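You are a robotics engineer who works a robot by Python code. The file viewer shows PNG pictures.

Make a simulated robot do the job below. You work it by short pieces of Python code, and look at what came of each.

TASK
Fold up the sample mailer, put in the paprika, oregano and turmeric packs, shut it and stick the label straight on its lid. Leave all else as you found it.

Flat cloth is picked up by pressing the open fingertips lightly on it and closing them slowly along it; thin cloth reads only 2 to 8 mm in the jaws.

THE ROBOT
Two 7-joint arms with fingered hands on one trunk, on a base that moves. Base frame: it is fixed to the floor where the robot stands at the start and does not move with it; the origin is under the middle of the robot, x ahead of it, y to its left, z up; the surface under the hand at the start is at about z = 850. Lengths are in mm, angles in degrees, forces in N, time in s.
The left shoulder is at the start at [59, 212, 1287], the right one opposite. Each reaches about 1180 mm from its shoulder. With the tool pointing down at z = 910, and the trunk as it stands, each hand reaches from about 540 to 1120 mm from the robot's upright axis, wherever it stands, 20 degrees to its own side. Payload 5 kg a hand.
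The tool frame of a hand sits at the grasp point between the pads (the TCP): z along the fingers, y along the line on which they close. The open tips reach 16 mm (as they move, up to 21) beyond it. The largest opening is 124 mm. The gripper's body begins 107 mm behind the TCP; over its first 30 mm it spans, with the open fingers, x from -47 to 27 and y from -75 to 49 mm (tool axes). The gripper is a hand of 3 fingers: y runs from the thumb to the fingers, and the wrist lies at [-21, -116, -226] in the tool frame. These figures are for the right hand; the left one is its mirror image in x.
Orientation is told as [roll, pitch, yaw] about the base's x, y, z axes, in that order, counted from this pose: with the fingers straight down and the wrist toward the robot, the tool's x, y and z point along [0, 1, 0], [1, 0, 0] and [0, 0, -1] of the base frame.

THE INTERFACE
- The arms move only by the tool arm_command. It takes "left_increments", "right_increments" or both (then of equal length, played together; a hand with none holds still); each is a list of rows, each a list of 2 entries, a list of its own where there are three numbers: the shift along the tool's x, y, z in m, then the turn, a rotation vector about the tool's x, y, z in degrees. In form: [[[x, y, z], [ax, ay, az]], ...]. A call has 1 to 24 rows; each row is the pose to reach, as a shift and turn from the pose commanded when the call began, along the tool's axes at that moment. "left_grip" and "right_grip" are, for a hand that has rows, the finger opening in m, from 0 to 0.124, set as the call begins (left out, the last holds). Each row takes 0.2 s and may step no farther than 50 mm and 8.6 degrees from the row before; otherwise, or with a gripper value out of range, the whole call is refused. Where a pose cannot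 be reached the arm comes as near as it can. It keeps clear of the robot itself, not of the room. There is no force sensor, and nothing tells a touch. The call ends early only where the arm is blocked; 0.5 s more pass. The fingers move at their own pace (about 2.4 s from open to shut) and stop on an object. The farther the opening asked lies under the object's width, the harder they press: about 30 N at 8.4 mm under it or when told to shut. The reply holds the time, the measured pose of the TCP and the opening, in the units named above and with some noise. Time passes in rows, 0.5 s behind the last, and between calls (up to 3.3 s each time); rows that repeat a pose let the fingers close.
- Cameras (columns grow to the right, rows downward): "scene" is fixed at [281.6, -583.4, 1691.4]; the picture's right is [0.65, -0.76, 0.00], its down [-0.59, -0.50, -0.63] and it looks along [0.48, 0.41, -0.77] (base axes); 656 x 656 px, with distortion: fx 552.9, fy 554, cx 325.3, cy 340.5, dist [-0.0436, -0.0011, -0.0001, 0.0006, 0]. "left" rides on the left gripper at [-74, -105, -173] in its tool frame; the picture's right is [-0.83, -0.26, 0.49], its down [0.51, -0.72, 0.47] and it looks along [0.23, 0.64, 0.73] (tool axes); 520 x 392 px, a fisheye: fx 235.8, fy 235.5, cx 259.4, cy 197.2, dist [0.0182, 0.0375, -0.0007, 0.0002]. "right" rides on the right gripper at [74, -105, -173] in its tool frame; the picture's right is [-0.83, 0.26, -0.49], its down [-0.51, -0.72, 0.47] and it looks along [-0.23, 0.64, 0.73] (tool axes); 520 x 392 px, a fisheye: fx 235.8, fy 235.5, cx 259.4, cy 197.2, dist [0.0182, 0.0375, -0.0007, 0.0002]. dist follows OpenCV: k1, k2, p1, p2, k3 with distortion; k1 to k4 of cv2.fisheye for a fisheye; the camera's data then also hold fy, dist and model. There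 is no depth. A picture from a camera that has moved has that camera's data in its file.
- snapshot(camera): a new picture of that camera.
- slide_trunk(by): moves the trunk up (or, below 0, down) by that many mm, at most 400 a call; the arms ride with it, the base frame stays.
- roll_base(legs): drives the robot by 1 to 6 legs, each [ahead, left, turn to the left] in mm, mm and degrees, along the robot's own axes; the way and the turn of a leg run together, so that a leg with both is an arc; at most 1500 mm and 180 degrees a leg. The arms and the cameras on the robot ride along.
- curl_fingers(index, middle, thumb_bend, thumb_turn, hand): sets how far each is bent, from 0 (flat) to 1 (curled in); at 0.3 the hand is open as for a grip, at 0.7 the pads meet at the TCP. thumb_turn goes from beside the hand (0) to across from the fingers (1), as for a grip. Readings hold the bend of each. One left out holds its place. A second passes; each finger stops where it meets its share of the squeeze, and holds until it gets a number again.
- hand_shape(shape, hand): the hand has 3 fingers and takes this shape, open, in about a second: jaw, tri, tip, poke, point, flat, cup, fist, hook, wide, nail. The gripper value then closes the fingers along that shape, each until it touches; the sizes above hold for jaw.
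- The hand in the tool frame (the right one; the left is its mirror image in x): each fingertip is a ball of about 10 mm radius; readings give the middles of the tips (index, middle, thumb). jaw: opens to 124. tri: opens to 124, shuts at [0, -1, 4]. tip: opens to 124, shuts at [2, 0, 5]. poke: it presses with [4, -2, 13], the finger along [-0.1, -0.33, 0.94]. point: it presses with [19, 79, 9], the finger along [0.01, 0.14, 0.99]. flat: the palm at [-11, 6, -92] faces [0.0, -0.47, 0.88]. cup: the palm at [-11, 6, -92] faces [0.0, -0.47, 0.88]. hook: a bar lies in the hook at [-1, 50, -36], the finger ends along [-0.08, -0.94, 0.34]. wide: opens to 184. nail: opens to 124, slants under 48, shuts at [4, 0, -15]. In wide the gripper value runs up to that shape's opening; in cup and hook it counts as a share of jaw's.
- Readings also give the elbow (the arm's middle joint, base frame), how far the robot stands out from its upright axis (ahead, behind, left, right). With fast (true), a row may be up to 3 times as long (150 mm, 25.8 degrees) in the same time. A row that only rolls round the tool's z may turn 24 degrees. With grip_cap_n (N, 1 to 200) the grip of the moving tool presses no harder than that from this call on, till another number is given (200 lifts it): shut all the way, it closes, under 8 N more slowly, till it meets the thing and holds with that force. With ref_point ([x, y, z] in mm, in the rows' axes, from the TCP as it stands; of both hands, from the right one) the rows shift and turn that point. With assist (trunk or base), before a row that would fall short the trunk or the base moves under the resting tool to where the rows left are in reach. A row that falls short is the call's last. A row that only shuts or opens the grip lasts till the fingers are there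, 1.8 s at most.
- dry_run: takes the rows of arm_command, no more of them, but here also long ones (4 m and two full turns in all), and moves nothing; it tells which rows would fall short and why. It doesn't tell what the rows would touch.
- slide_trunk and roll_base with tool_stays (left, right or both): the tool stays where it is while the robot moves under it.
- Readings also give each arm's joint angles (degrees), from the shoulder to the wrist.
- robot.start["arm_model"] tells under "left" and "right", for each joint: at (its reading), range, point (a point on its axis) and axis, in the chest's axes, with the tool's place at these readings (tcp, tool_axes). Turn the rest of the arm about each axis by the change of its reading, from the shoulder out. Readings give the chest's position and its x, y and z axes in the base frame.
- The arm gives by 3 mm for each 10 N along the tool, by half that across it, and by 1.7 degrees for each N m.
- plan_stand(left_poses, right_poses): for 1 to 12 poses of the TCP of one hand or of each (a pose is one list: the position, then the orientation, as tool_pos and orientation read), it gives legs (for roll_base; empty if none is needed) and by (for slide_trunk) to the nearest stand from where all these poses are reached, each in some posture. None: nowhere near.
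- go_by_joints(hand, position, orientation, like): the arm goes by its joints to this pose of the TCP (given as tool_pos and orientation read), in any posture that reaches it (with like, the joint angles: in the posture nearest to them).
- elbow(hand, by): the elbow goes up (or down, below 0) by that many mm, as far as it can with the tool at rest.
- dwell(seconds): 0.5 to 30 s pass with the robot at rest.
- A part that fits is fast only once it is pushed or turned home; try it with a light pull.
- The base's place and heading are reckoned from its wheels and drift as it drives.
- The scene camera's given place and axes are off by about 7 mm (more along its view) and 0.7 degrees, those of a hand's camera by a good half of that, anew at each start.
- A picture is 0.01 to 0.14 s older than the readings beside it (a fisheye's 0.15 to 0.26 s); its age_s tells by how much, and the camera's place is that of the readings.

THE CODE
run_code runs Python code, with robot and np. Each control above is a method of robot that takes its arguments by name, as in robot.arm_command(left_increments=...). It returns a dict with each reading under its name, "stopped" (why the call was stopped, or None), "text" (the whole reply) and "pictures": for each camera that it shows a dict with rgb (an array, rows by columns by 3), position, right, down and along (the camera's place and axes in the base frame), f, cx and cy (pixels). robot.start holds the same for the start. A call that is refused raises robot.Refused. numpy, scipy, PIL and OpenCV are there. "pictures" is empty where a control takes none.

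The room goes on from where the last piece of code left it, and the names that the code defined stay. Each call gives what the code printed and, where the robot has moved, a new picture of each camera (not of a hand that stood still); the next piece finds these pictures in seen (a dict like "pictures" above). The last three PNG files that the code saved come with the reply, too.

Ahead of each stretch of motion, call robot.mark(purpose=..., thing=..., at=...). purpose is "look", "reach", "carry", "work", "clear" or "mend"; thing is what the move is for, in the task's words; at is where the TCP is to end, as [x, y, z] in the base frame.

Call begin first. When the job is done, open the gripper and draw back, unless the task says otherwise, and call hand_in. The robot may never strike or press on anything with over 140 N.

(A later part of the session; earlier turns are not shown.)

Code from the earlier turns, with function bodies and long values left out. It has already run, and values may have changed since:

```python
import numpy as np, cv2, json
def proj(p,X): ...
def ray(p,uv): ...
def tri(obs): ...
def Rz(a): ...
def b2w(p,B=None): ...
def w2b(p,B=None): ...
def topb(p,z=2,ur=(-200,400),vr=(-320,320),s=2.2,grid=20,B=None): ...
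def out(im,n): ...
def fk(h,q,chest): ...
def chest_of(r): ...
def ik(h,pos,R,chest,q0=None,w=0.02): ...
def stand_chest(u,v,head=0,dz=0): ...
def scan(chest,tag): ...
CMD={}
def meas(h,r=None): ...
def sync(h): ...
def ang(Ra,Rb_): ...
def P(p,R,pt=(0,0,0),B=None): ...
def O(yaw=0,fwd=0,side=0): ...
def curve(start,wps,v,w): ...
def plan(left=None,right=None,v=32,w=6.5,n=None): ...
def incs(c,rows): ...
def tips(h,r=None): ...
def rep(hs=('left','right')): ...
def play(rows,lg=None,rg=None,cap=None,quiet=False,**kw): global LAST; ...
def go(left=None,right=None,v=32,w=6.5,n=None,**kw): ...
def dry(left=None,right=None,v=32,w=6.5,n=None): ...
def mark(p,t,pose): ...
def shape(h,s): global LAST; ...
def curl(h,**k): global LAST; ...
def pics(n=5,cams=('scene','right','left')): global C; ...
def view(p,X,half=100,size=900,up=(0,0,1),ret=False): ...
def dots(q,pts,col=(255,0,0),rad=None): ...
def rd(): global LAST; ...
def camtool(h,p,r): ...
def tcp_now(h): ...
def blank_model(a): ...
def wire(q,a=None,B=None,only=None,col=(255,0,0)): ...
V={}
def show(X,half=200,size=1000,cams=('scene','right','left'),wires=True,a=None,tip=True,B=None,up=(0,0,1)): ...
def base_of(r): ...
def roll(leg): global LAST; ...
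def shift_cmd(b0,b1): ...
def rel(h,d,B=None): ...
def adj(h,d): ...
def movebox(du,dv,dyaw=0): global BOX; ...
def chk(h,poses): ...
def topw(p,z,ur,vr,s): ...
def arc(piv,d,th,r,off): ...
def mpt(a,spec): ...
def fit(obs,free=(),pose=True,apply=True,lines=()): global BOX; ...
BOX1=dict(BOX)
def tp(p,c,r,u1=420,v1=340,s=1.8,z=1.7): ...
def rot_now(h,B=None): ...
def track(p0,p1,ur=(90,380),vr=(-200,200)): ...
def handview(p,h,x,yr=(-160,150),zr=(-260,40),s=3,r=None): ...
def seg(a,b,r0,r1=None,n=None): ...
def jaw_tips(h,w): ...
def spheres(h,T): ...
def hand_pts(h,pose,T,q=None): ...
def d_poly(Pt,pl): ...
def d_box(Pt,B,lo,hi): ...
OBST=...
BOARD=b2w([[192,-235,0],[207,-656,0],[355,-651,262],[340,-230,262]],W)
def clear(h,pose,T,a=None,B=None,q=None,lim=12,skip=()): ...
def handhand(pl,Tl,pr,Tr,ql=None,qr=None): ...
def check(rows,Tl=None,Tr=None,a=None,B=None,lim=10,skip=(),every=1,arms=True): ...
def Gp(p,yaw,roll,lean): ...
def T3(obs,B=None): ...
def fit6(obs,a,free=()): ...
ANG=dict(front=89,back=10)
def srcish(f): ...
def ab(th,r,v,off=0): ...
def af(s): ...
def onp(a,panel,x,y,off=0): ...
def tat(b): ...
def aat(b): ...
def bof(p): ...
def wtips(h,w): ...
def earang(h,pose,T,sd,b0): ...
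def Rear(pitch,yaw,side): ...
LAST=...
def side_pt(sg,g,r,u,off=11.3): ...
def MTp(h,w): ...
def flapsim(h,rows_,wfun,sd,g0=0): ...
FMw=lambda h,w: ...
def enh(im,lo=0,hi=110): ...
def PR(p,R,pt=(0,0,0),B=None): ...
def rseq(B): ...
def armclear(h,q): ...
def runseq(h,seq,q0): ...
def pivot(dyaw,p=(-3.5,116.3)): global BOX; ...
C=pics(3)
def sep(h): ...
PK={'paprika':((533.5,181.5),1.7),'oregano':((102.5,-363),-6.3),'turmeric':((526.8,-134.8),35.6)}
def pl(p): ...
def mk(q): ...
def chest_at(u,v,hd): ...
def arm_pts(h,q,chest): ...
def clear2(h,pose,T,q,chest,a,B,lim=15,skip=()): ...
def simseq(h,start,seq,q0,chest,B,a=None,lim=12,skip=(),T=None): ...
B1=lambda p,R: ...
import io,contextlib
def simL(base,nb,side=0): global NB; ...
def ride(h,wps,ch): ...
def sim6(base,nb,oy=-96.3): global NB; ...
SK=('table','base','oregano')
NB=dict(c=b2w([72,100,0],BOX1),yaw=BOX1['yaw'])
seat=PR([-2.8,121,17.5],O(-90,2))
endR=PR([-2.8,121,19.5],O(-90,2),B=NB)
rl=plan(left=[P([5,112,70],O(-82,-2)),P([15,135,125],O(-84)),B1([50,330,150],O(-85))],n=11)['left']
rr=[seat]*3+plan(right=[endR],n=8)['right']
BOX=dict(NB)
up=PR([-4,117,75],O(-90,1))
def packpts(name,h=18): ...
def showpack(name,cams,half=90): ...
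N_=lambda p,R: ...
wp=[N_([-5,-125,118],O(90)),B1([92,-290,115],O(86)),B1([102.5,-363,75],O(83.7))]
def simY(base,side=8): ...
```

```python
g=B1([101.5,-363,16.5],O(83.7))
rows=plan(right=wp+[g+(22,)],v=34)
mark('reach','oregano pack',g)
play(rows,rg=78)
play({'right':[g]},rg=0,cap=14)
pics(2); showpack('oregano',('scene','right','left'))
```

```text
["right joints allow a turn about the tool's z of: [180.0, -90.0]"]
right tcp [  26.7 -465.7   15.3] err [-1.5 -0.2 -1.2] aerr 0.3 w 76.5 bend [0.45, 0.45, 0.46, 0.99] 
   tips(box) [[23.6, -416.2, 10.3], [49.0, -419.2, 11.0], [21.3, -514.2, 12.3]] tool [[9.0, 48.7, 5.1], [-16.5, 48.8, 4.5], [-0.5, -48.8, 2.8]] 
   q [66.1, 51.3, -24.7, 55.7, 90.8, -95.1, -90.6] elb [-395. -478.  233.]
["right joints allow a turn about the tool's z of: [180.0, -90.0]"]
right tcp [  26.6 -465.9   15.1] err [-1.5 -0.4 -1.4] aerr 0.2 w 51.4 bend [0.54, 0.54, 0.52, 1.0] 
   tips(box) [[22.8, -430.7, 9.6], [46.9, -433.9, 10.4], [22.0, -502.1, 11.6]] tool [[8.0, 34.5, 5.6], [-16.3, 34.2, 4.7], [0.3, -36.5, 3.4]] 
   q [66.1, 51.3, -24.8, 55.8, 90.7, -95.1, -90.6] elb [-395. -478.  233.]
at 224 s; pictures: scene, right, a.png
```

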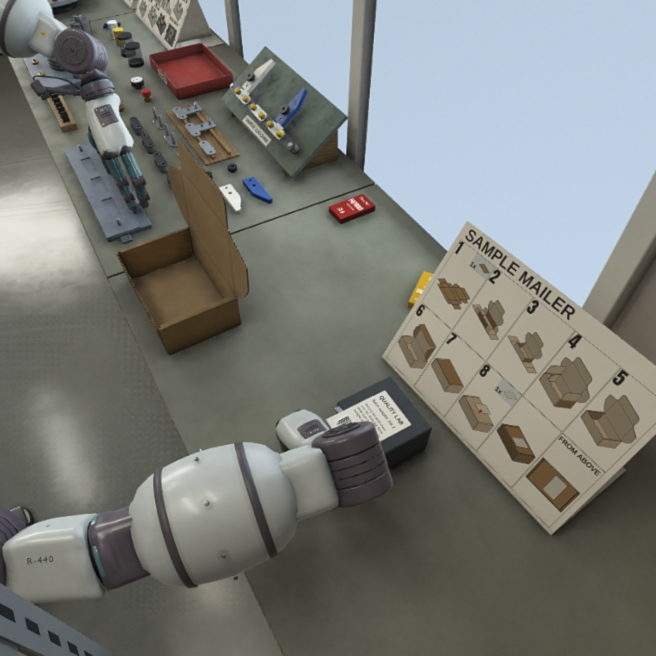

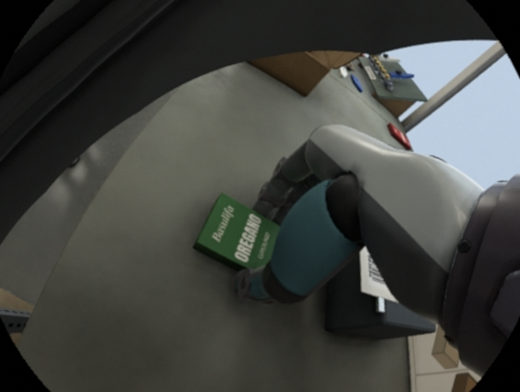

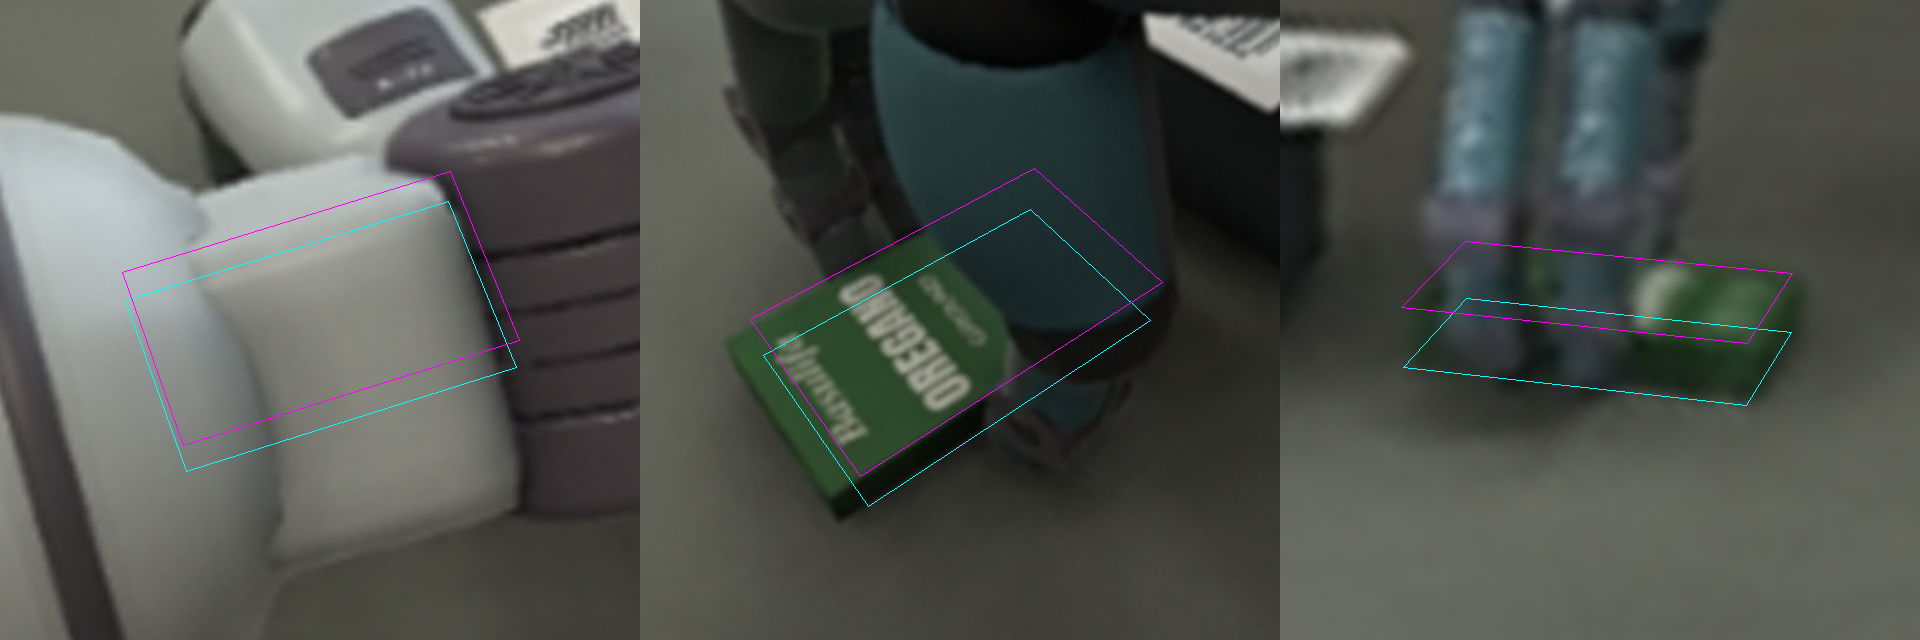

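```python
pics(8)
V['scene']=view(C['scene'],b2w([10,0,90]),210,1100)
q=dict(V['scene']); out(enh(q['rgb'],0,150),'a.png'); q['rgb']=enh(q['rgb'],0,150); out(wire(q,None,None),'b.png')
wpl=[B1([99,-355,70],O(84.5)),N_([-6,-200,128],O(88)),N_([-3,-75,122],O(90)),N_([-2,-44,80],O(90)),N_([-2,-44,19],O(90))+(20,)]
simseq('right',CMD['right'],[('carry',wpl,62)],LAST['right_joint angles'],chest_of(LAST),BOX,skip=SK,lim=15)
```

```text
carry ik 0 [62, 36, -36, 91, 80, -85, -54] elb [-286, -271, 146] [((12, np.float64(0.91)), 'thumb', 'iR'), ((13, np.float64(0.91)), 'thumb', 'sR'), ((14, np.float64(1.0)), 'wrist', 'dR'), ((18, np.float64(1.0)), 'forearm', 'dR'), ((27, np.float64(1.0)), 'forearm', 'lid'), ((29, np.float64(1.0)), 'forearm', 'tuck')]
at 224 s; pictures: a.png, b.png
```

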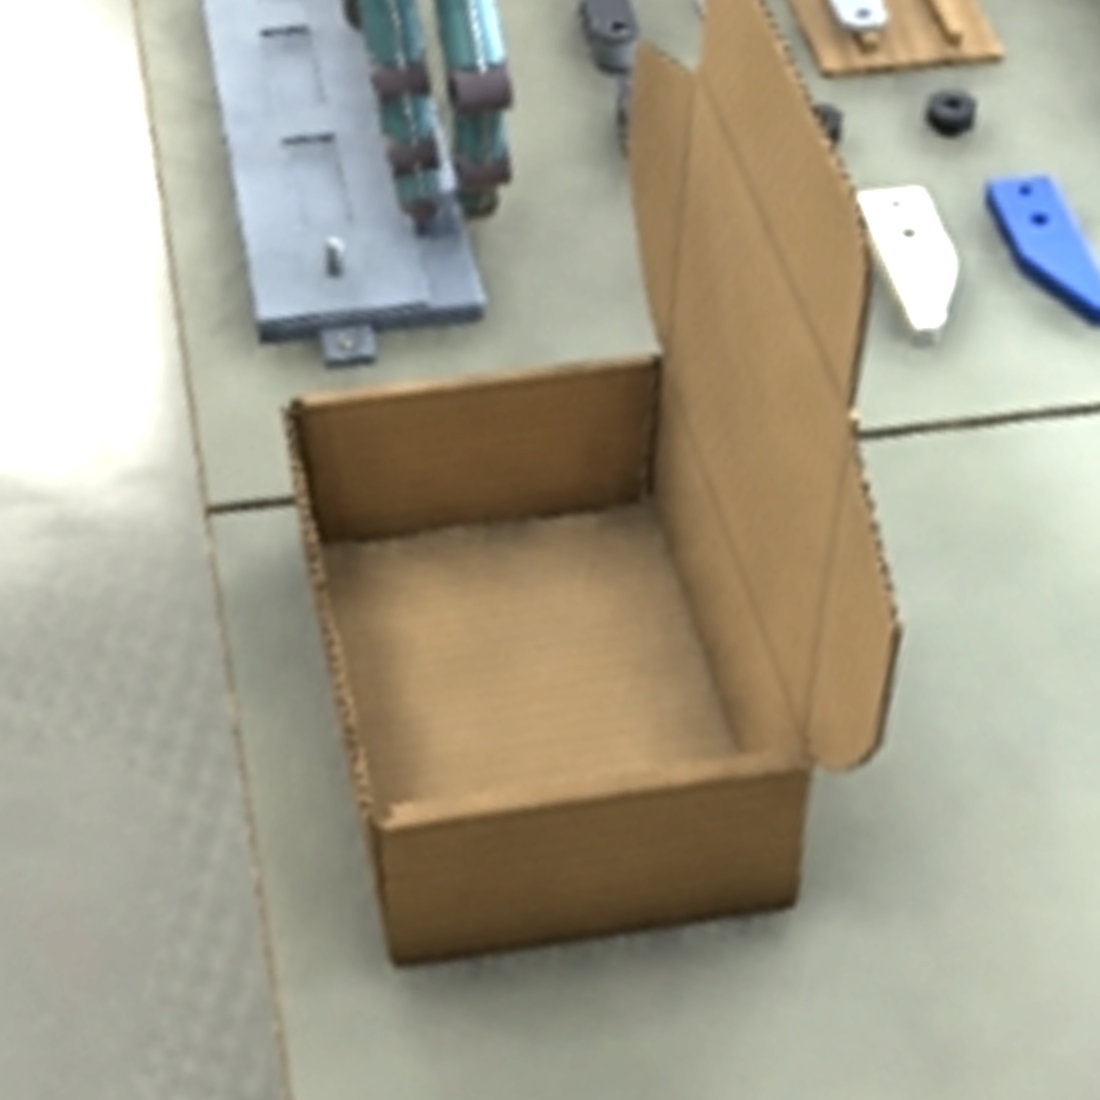

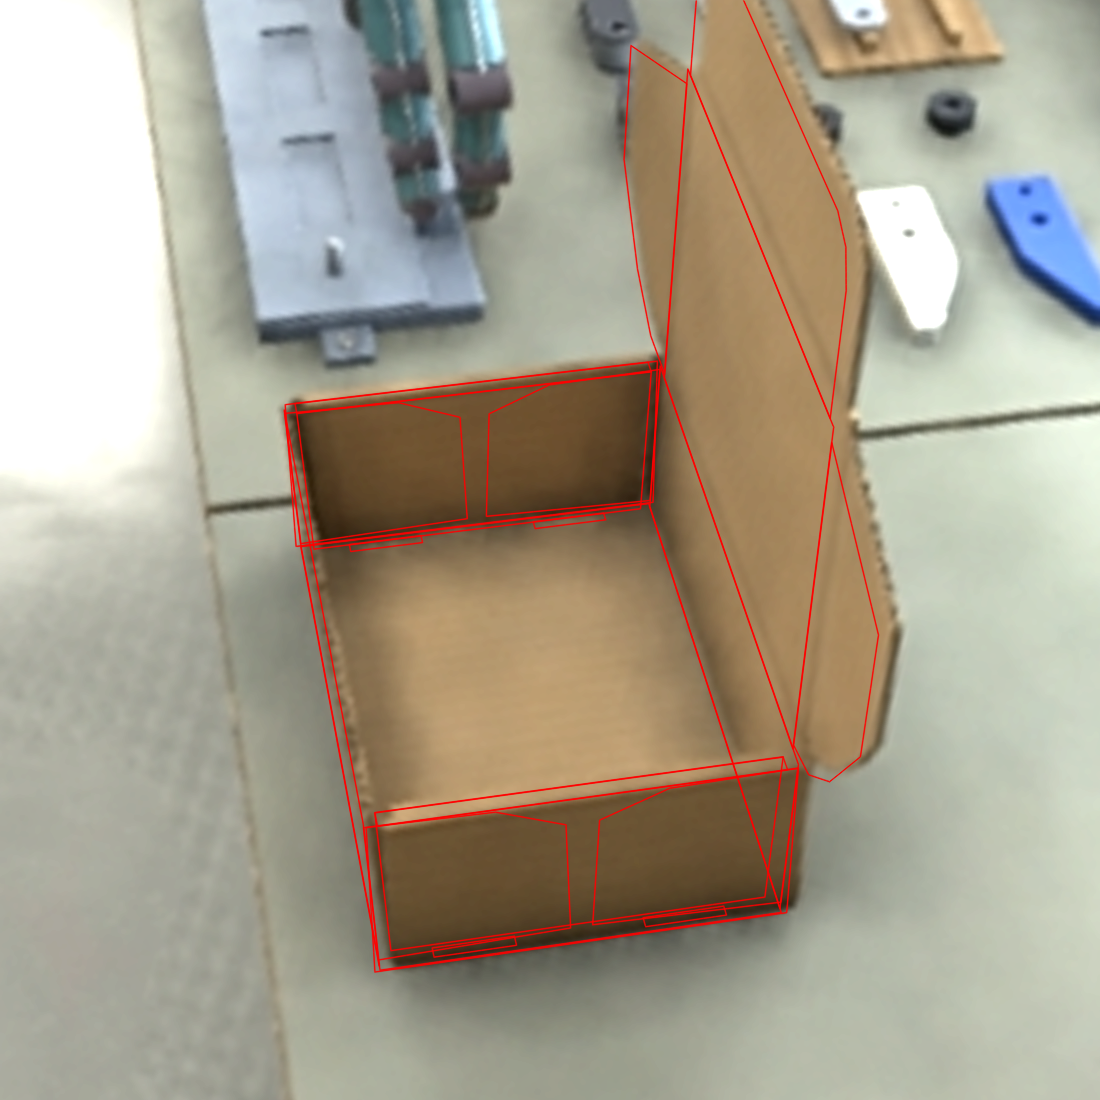

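```python
wpl=[B1([99,-355,70],O(84.5)),N_([-6,-200,128],O(88)),N_([-3,-75,122],O(90)),N_([-2,-45,80],O(90)),N_([-2,-45,18.5],O(90))+(20,)]
mark('carry','oregano pack',wpl[-1])
play(plan(right=wpl,v=32))
pics(2); show([0,-30,30],half={'scene':170,'right':150,'left':170})
```

```text
["right joints allow a turn about the tool's z of: [180.0, -140.0]"]
right tcp [ -0.6 -47.6  17.6] err [ 1.4 -2.6 -0.9] aerr 0.3 w 48.9 bend [0.55, 0.54, 0.54, 1.0] 
   tips(box) [[-9.2, -14.6, 12.4], [15.2, -14.5, 12.7], [-0.7, -84.4, 13.5]] tool [[8.7, 33.0, 5.2], [-15.7, 33.2, 4.9], [-0.1, -36.8, 4.1]] 
   q [62.3, 35.5, -35.3, 91.1, 80.4, -84.7, -54.3] elb [-357. -371.  145.]
at 228 s; pictures: scene, right, a.png, b.png, c.png
```

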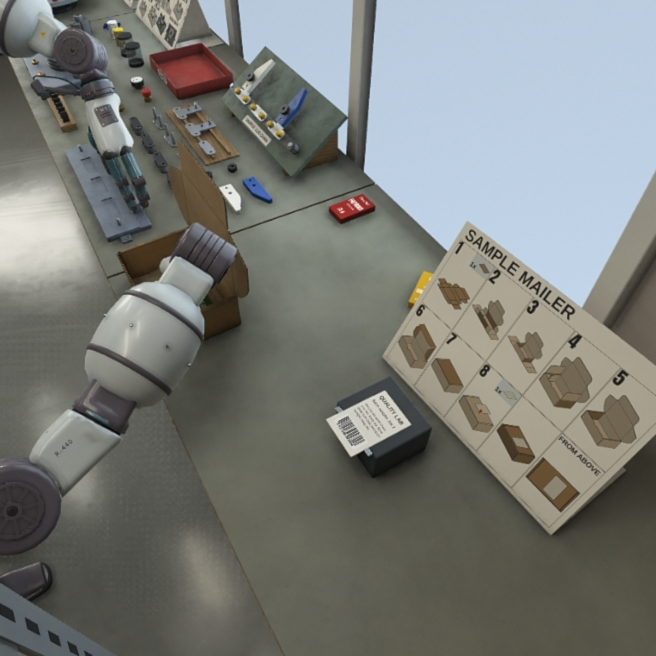

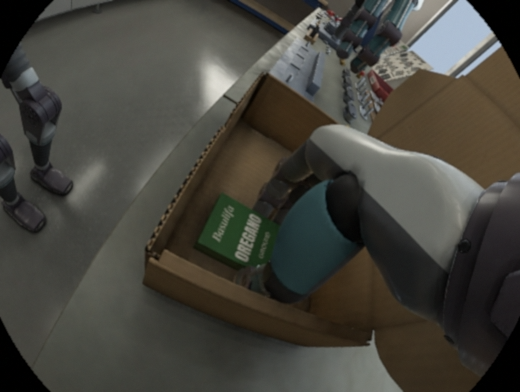

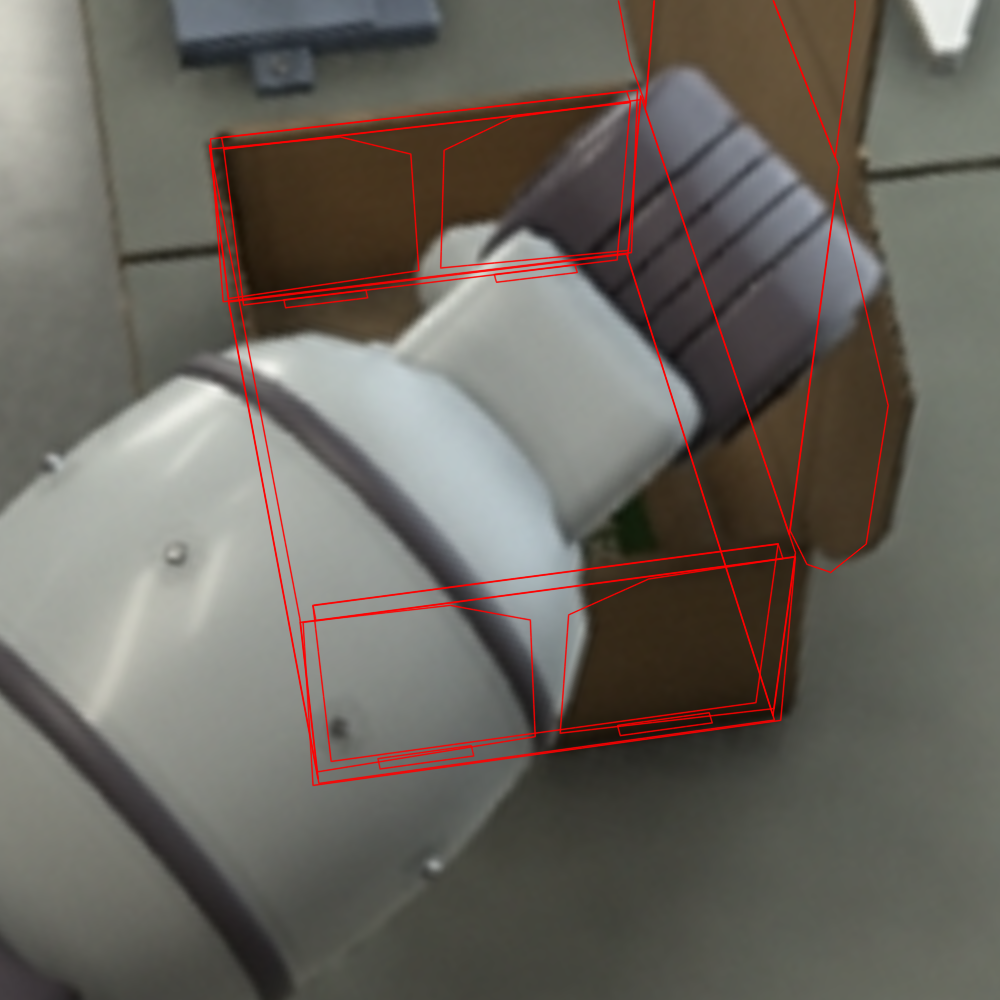

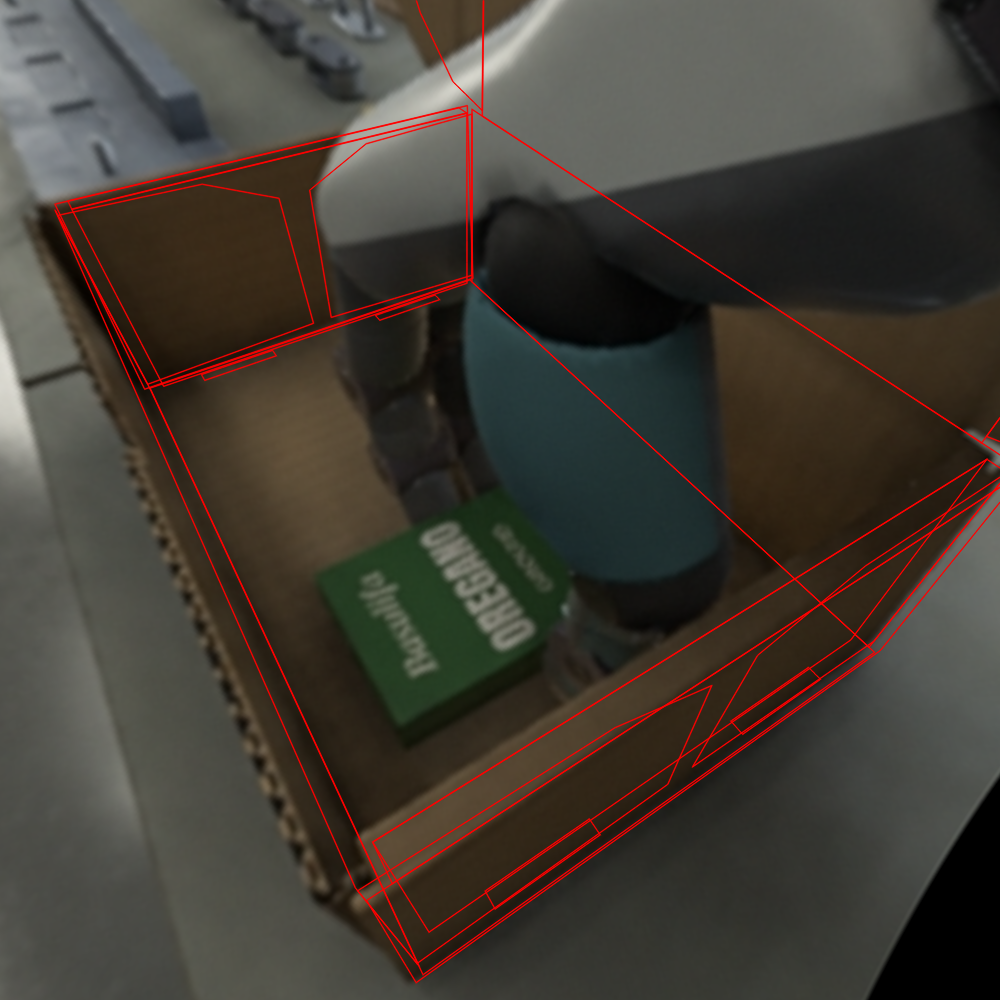

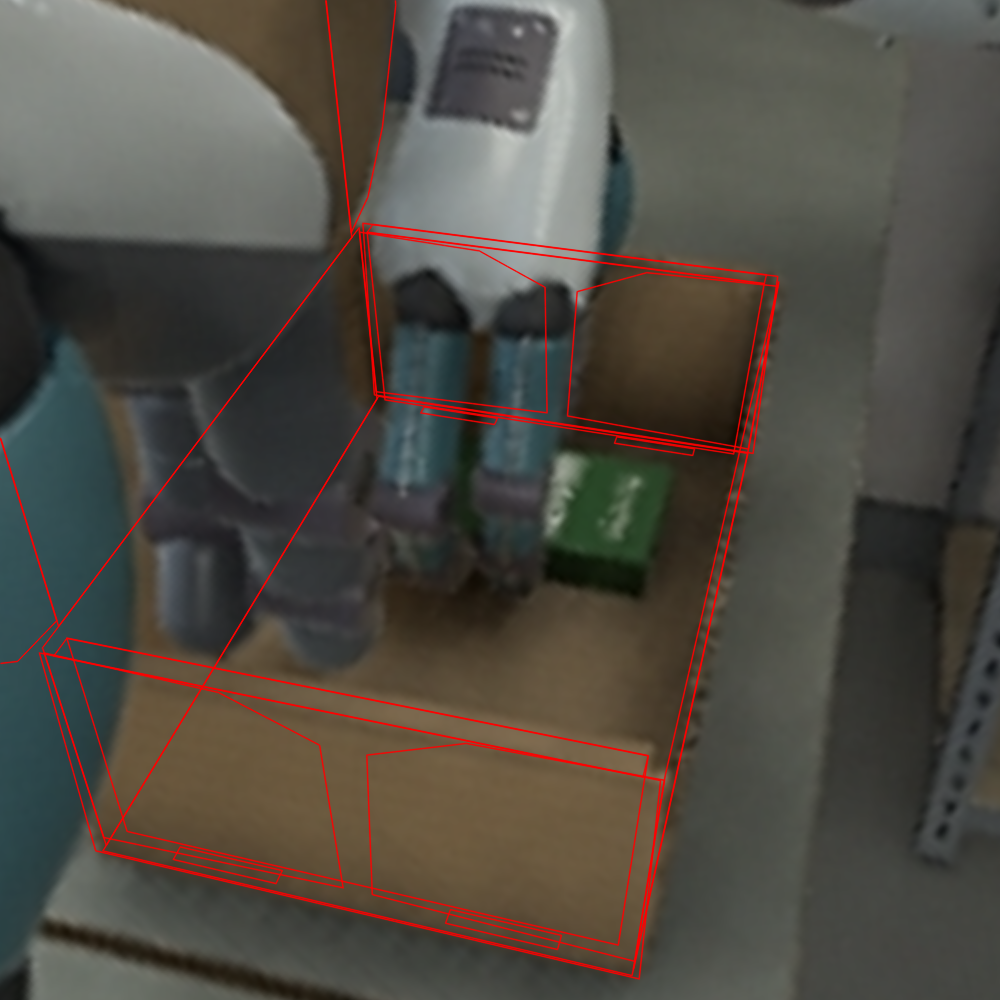

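```python
def simride(h,q,w,b0,b1,n=6,lim=20):
    best={}
    for s in np.linspace(0,1,n):
        ch,_=chest_at(*(np.array(b0)+(np.array(b1)-b0)*s)); ps=fk(h,q,ch)[:2]
        res,eb=clear2(h,ps,jaw_tips(h,w),q,ch,ANG,BOX,lim,SK)
        for d,k,o in res: best[(k,o)]=min(best.get((k,o),1e9),d)
    print(' ride',h,'to',w2b(ps[0],BOX1).round(),'elb',w2b(eb,BOX1).round(),sorted((d,k) for k,d in best.items())[:5]); return ps,ch
b0=[*w2b([*base_of(LAST)[:2],851],BOX1)[:2],base_of(LAST)[2]-BOX1['yaw']]; b1=[-425,90,0]; b2=[-600,100,0]
ch0=chest_of(LAST)
wr=[N_([-2,-45,95],O(90)),N_([-25,-110,175],O(60)),N_([20,-170,255],O(15)),B1([230,-25,265],O(-40))]
qR=simseq('right',CMD['right'],[('out',wr,70)],LAST['right_joint angles'],ch0,BOX,skip=SK,lim=15)
Rs,ch1=simride('right',qR,70,b0,b1)
qR=simseq('right',Rs,[('turm',[B1([505,-128,130],O(-54.4)),B1([523,-134,60],O(-54.4)),B1([523,-134,16],O(-54.4))],76),('lift',[B1([515,-128,90],O(-54.4)),B1([420,-115,255],O(-45))],60)],qR,ch1,BOX,skip=SK,lim=15)
Rs,ch2=simride('right',qR,56,b1,b2)
simseq('right',Rs,[('place',[N_([20,-190,250],O(-20)),N_([-25,-100,170],O(0)),N_([-3,0,105],O(0)),N_([-3,0,36],O(0))],60)],qR,ch2,BOX,skip=SK,lim=15)
wl=[B1([260,385,130],O(-85.3,0,8))]
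qL=simseq('left',CMD['left'],[('out',wl,80)],LAST['left_joint angles'],ch0,BOX,skip=SK,lim=15)
Ls,ch1=simride('left',qL,80,b0,b1)
qL=simseq('left',Ls,[('pap',[B1([530,181.5,60],O(-88.3,0,8)),B1([530,181.5,17],O(-88.3,0,8))],76),('lift',[B1([520,195,80],O(-88.3,0,8)),B1([400,350,140],O(-88.3,0,8))],60)],qL,ch1,BOX,skip=SK,lim=15)
Ls,ch2=simride('left',qL,56,b1,b2)
simseq('left',Ls,[('place',[N_([50,260,145],O(-90,0,8)),N_([-12,160,135],O(-90,0,8)),N_([-2,45,90],O(-90,0,8)),N_([-2,45,19],O(-90,0,8))],60)],qL,ch2,BOX,skip=SK,lim=15)
```

```text
out ik 0 [86, 28, -41, 88, 21, -112, 65] elb [-168, -212, 270] [((3, np.float64(0.96)), 'thumb', 'tuck'), ((6, np.float64(0.92)), 'thumb_tip', 'tuck'), ((8, np.float64(0.04)), 'thumb', 'iR'), ((10, np.float64(0.04)), 'thumb', 'sR'), ((12, np.float64(0.04)), 'thumb_tip', 'iR'), ((13, np.float64(0.04)), 'thumb', 'fR')]
 ride right to [ 443. -164.  265.] elb [  35. -330.  270.] [(8, ('index', 'board')), (14, ('index_tip', 'board')), (17, ('middle', 'board')), (18, ('middle_tip', 'board'))]
turm ik 0 [80, 17, -47, 61, 10, -92, 79] elb [38, -239, 203] [((-8, np.float64(0.18)), 'middle', 'board'), ((2, np.float64(0.09)), 'middle_tip', 'board'), ((7, np.float64(0.09)), 'index', 'board'), ((33, np.float64(1.0)), 'forearm', 'dR')]
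lift ik 0 [94, 32, -57, 92, 33, -112, 81] elb [42, -350, 319] [((39, np.float64(0.09)), 'forearm', 'dR')]
 ride right to [ 245. -105.  255.] elb [-133. -340.  319.] []
place ik 0 [75, 31, -70, 115, 25, -90, 71] elb [-193, -333, 188] [((9, np.float64(1.0)), 'middle', 'back'), ((9, np.float64(1.0)), 'middle', 'lid'), ((11, np.float64(1.0)), 'index', 'back'), ((12, np.float64(0.95)), 'index', 'lid'), ((25, np.float64(0.37)), 'forearm', 'shelf'), ((30, np.float64(0.37)), 'upper', 'shelf')]
out ik 0 [119, 28, -118, 55, -33, 56, 95] elb [-173, 614, 469] [((-7, np.float64(0.33)), 'middle', 'dL'), ((1, np.float64(0.44)), 'index', 'dL'), ((10, np.float64(0.33)), 'middle_tip', 'dL'), ((14, np.float64(0.44)), 'index_tip', 'dL')]
 ride left to [495. 244. 130.] elb [ 75. 495. 469.] []
pap ik 0 [107, 15, -115, 34, -31, 57, 89] elb [105, 392, 376] []
lift ik 0 [126, 45, -122, 76, -37, 52, 96] elb [-7, 618, 500] []
 ride left to [225. 360. 140.] elb [-182.  628.  500.] []
place ik 0 [127, 35, -134, 104, -55, 19, 125] elb [-136, 563, 510] [((12, np.float64(0.94)), 'thumb', 'iL'), ((13, np.float64(0.94)), 'thumb', 'sL'), ((15, np.float64(0.24)), 'middle', 'dL'), ((43, np.float64(1.0)), 'forearm', 'dL')]
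at 228 s; pictures: none, as the robot has not moved
```

```python
print(w2b(BOARD,BOX1).round())
b1=[-428,95,b0[2]]; b2=[-600,102,0]
wr=[N_([-2,-45,95],O(90)),N_([-25,-110,175],O(60)),N_([20,-185,250],O(20)),B1([200,-85,255],O(-20)),B1([275,-10,235],O(-45))]
qR=simseq('right',CMD['right'],[('out',wr,70)],LAST['right_joint angles'],ch0,BOX,skip=SK,lim=20)
Rs,ch1=simride('right',qR,70,b0,b1,lim=40)
qR=simseq('right',Rs,[('turm',[B1([520,-112,130],O(-54.4)),B1([523,-134,60],O(-54.4)),B1([523,-134,16],O(-54.4))],76),('lift',[B1([520,-120,90],O(-54.4)),B1([420,-100,245],O(-45))],60)],qR,ch1,BOX,skip=SK,lim=25)
wl=[B1([130,385,145],O(-85.3,0,4)),B1([270,350,120],O(-88.3,0,8))]
qL=simseq('left',CMD['left'],[('out',wl,80)],LAST['left_joint angles'],ch0,BOX,skip=SK,lim=20)
Ls,ch1=simride('left',qL,80,b0,b1,lim=30)
qL=simseq('left',Ls,[('pap',[B1([530,181.5,60],O(-88.3,0,8)),B1([530,181.5,17],O(-88.3,0,8))],76)],qL,ch1,BOX,skip=SK,lim=15)
dry(left=wl,right=wr)
```

```text
[[ 352. -221.    0.]
 [ 389. -641.    0.]
 [ 536. -628.  262.]
 [ 499. -209.  262.]]
out ik 0 [86, 22, -39, 78, 14, -109, 66] elb [-152, -161, 261] [((8, np.float64(0.04)), 'thumb', 'iR'), ((10, np.float64(0.04)), 'thumb', 'sR'), ((12, np.float64(0.04)), 'thumb_tip', 'iR'), ((13, np.float64(0.04)), 'thumb', 'fR'), ((14, np.float64(0.04)), 'thumb', 'bR'), ((14, np.float64(0.08)), 'thumb_tip', 'sR')]
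 ride right to [497. -97. 235.] elb [  70. -249.  261.] [(40, ('forearm', 'tuck')), (87, ('forearm', 'dR')), (90, ('forearm', 'lid'))]
turm ik 0 [76, 20, -41, 64, 7, -93, 77] elb [37, -232, 188] [((29, np.float64(1.0)), 'forearm', 'dR')]
lift ik 0 [93, 35, -57, 93, 34, -112, 83] elb [47, -344, 317] [((32, np.float64(0.09)), 'forearm', 'dR')]
out ik 0 [117, 23, -117, 50, -32, 58, 93] elb [-157, 581, 457] []
 ride left to [492. 263. 120.] elb [ 66. 493. 457.] []
pap ik 0 [105, 7, -114, 24, -30, 61, 86] elb [94, 360, 360] []
24 rows: every row is in reach
left fingertips at the last pose, as now bent (base frame): [[934.0, 245.0, 966.0], [957.0, 236.0, 968.0], [986.0, 377.0, 969.0]]
right fingertips at the last pose, as now bent (base frame): [[868.0, -59.0, 1079.0], [846.0, -71.0, 1079.0], [831.0, 0.0, 1080.0]]
at 228 s; pictures: scene
```

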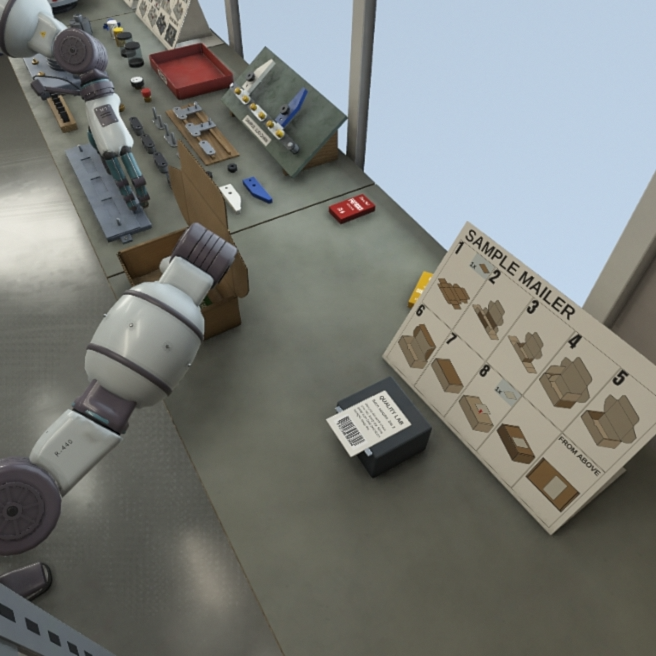

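```python
V['scene']=view(C['scene'],b2w([500,420,60],BOX1),260,1000); out(V['scene']['rgb'],'a.png')
V['left']=view(C['left'],b2w([450,400,40],BOX1),260,1000); out(V['left']['rgb'],'b.png')
V['right']=view(C['right'],b2w([450,400,40],BOX1),260,1000)
```

```text
at 228 s; pictures: a.png, b.png
```

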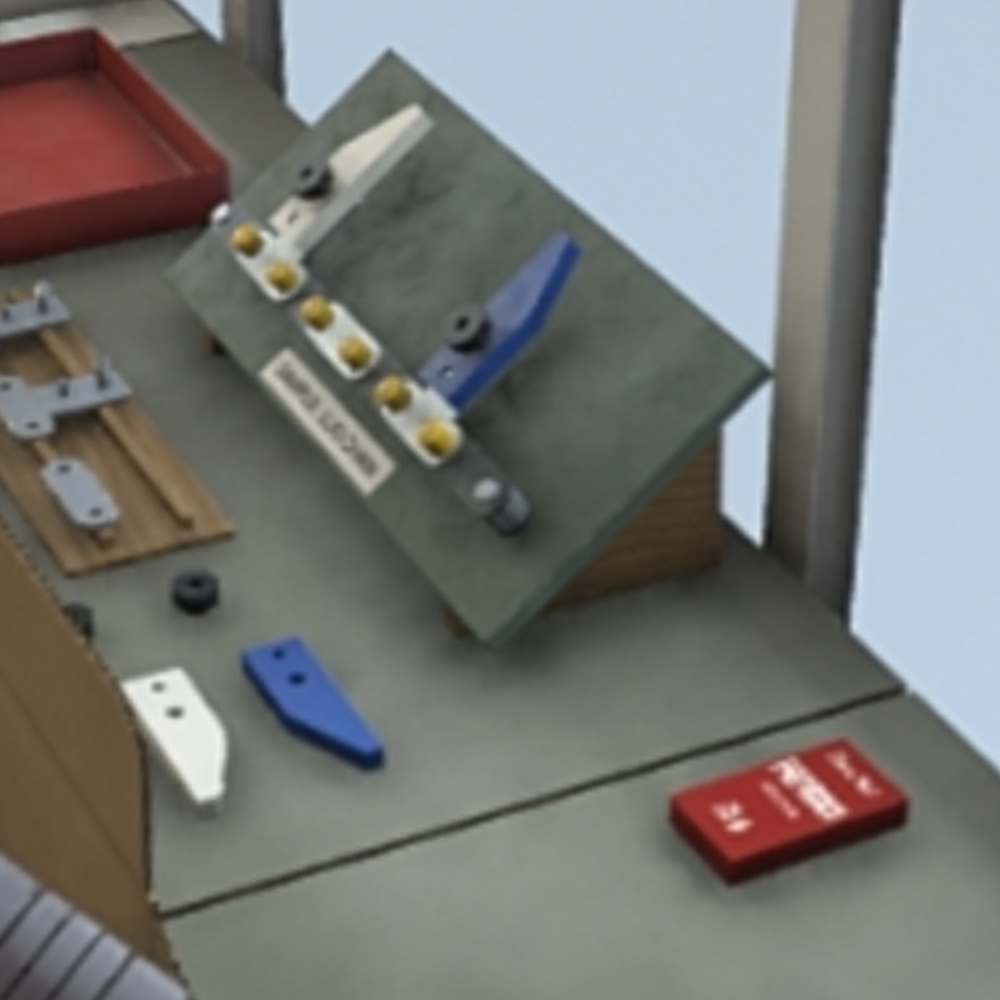

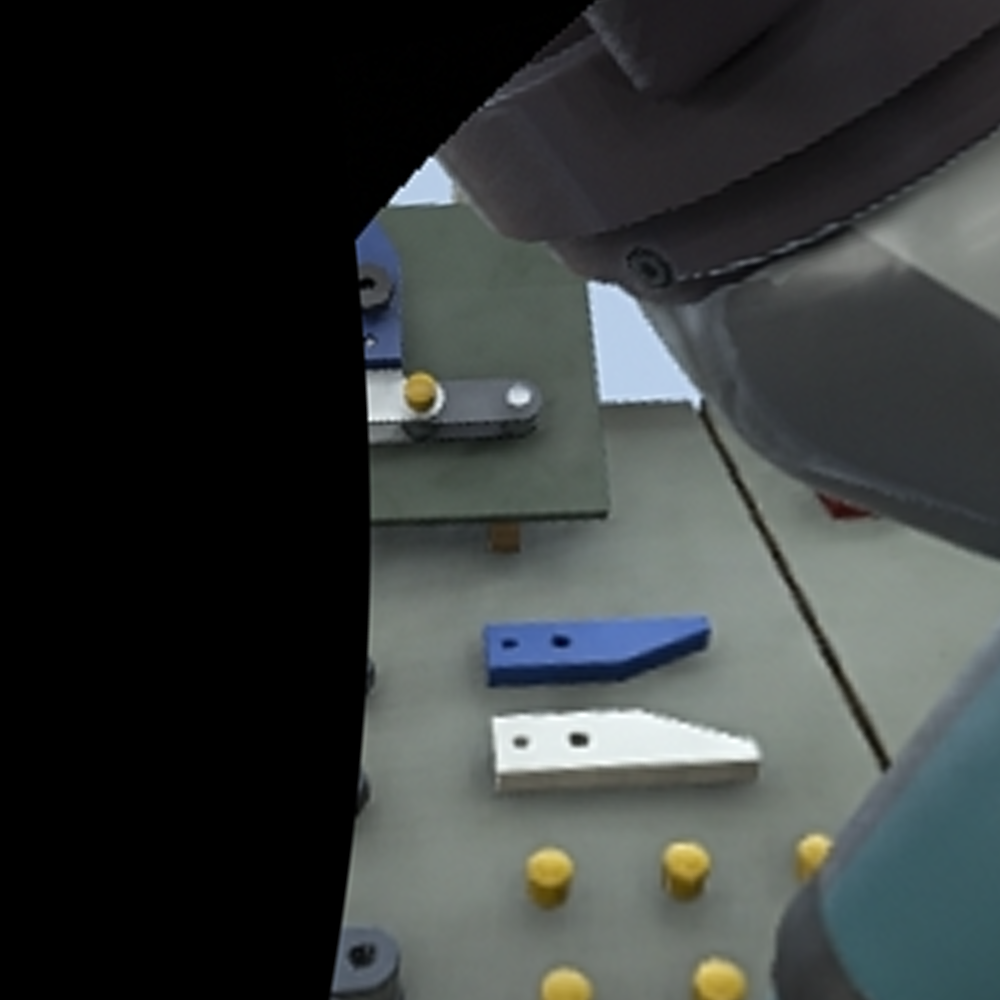

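```python
X=tri([(V['scene'],(487,642)),(V['left'],(608,513))]); print(X)
X0=X[0] if isinstance(X,tuple) else X
p0=w2b(X0,BOX1); print(p0.round())
def onv(q,px,v):
    o=w2b(q['position'],BOX1); d=w2b(q['position']+ray(q,px),BOX1)-o; return o+d*(v-o[1])/d[1]
print(onv(V['scene'],(772,372),p0[1]).round())
```

```text
(array([1133.23973751,  240.88371681,  880.38646038]), [1.9605968810233692, 1.960596881023599])
[454. 343.  29.]
[613. 343. 146.]
at 228 s; pictures: none, as the robot has not moved
```

```python
OBST['display']=(BOX1,[450,340,0],[620,700,100]); OBST['display2']=(BOX1,[545,340,0],[620,700,150])
mark('clear','oregano pack',wr[0])
play({'right':[CMD['right']]},rg=68,quiet=True)
mark('reach','turmeric and paprika packs',wr[-1])
play(plan(left=wl,right=wr,v=34,w=7),lg=80)
pics(3)
showpack('paprika',('scene','left')); import shutil; shutil.copy('a.png','b.png') if False else None
ims=[]
for nm,k in (('paprika','scene'),('paprika','left'),('turmeric','right')):
    q=view(C[k],packpts(nm,9).mean(0),130,640); V[k]=q; im=q['rgb'].copy()
    for h in (0,18): cv2.polylines(im,[proj(q,packpts(nm,h)).round().astype(np.int32)],True,(255,0,255) if h else (0,255,255),1)
    ims.append(im)
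out(np.hstack(ims),'a.png')
```

```text
["right joints allow a turn about the tool's z of: [180.0, -140.0]"]
["left joints allow a turn about the tool's z of: [30.0, -50.0]", "right joints allow a turn about the tool's z of: [80.0, -150.0]"]
left tcp [206.6 246.9 120.4] err [2.6 1.2 0.4] aerr 0.6 w 82.5 bend [0.44, 0.44, 0.43, 0.99] 
   tips(box) [[199.8, 197.7, 113.8], [223.0, 197.4, 117.2], [205.9, 298.1, 117.1]] tool [[-8.3, 49.1, 5.4], [15.1, 49.8, 5.0], [-0.4, -51.2, 3.5]] 
   q [116.7, 23.1, -115.5, 49.2, -33.7, 59.0, 93.4] elb [-220.  477.  454.]
right tcp [ 205.1 -118.1  232.9] err [-0.2 -3.8 -2.1] aerr 0.3 w 67.7 bend [0.48, 0.48, 0.48, 1.0] 
   tips(box) [[240.6, -144.5, 227.5], [224.3, -158.6, 227.1], [174.2, -86.1, 229.3]] tool [[7.1, 43.6, 5.5], [-14.4, 42.4, 5.9], [0.1, -44.5, 3.5]] 
   q [86.6, 22.4, -39.9, 77.9, 14.3, -109.0, 66.4] elb [-225. -266.  263.]
at 236 s; pictures: scene, right, left, a.png
```

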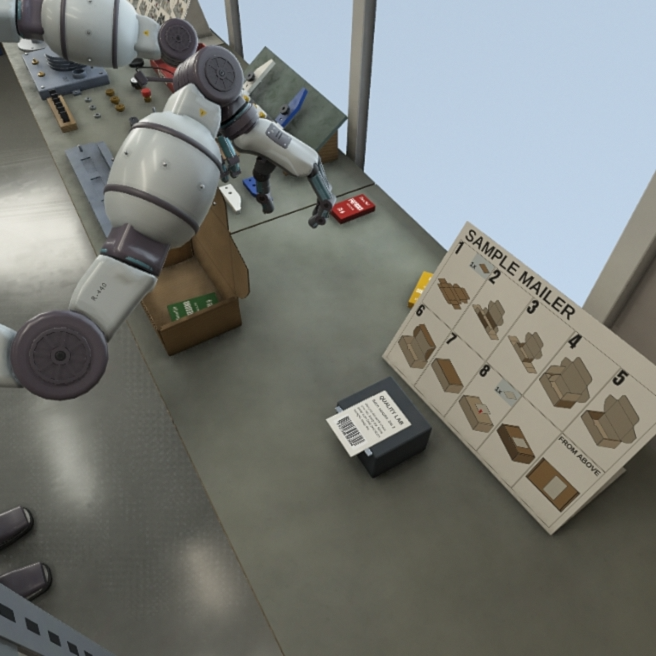

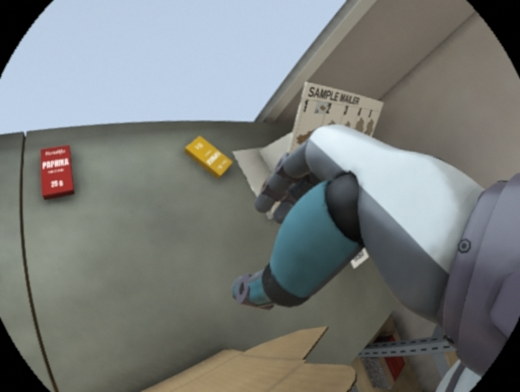

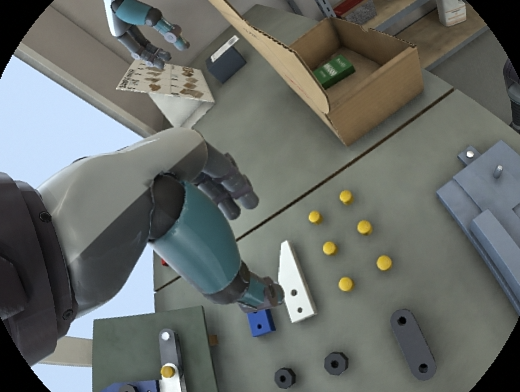

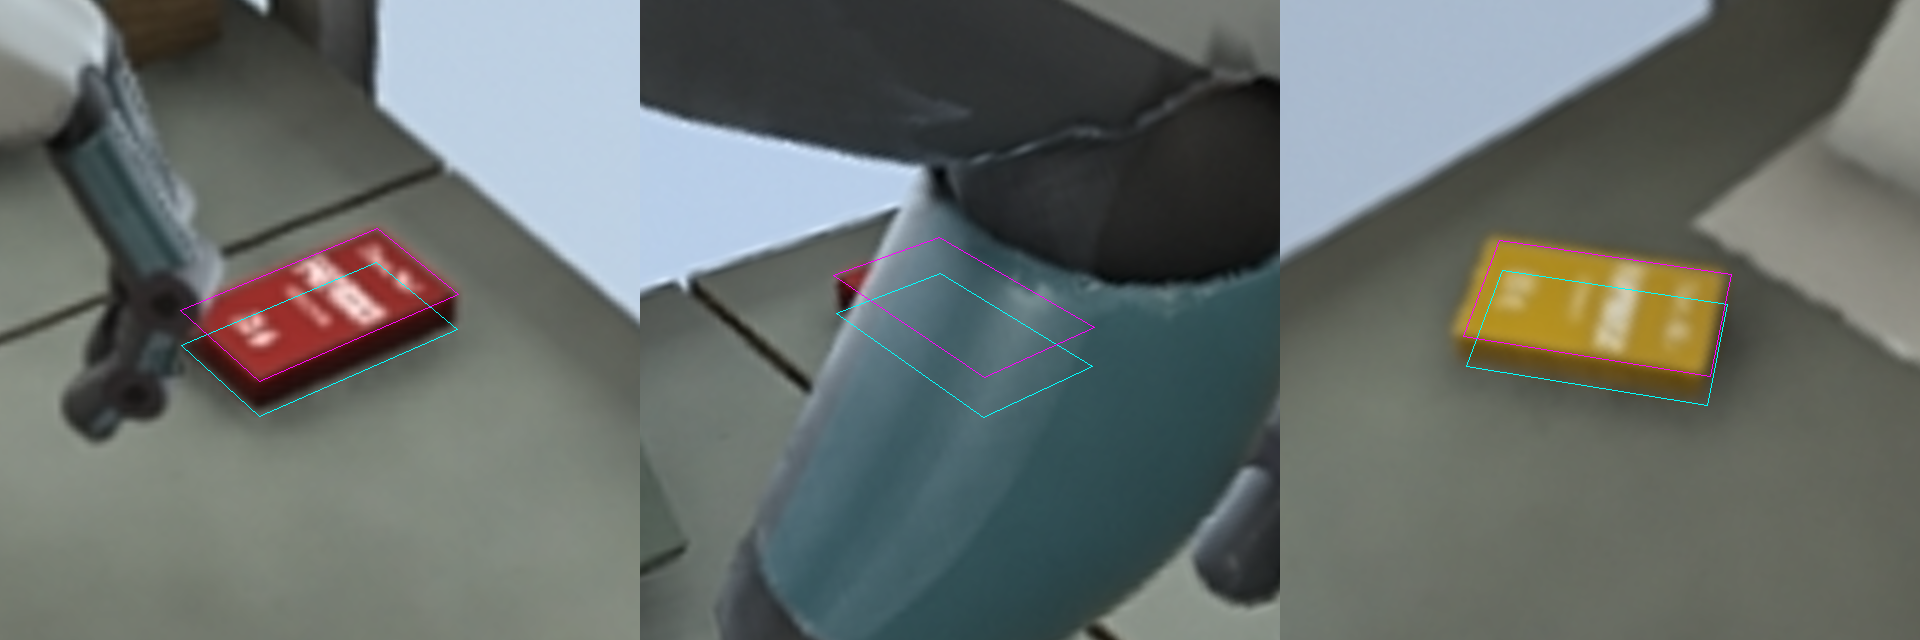

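```python
V['right']=view(C['right'],b2w([520,-200,70],BOX1),220,1000); im=V['right']['rgb'].copy()
cv2.polylines(im,[proj(V['right'],BOARD).round().astype(np.int32)],True,(255,0,0),1)
out(im,'a.png')
out(topb(C['right'],1,(330,680),(-330,280),2,20,BOX1),'b.png')
V['left']=view(C['left'],b2w([480,-250,90],BOX1),260,1000); im=V['left']['rgb'].copy()
cv2.polylines(im,[proj(V['left'],BOARD).round().astype(np.int32)],True,(255,0,0),1)
out(im,'c.png')
```

```text
at 236 s; pictures: a.png, b.png, c.png
```

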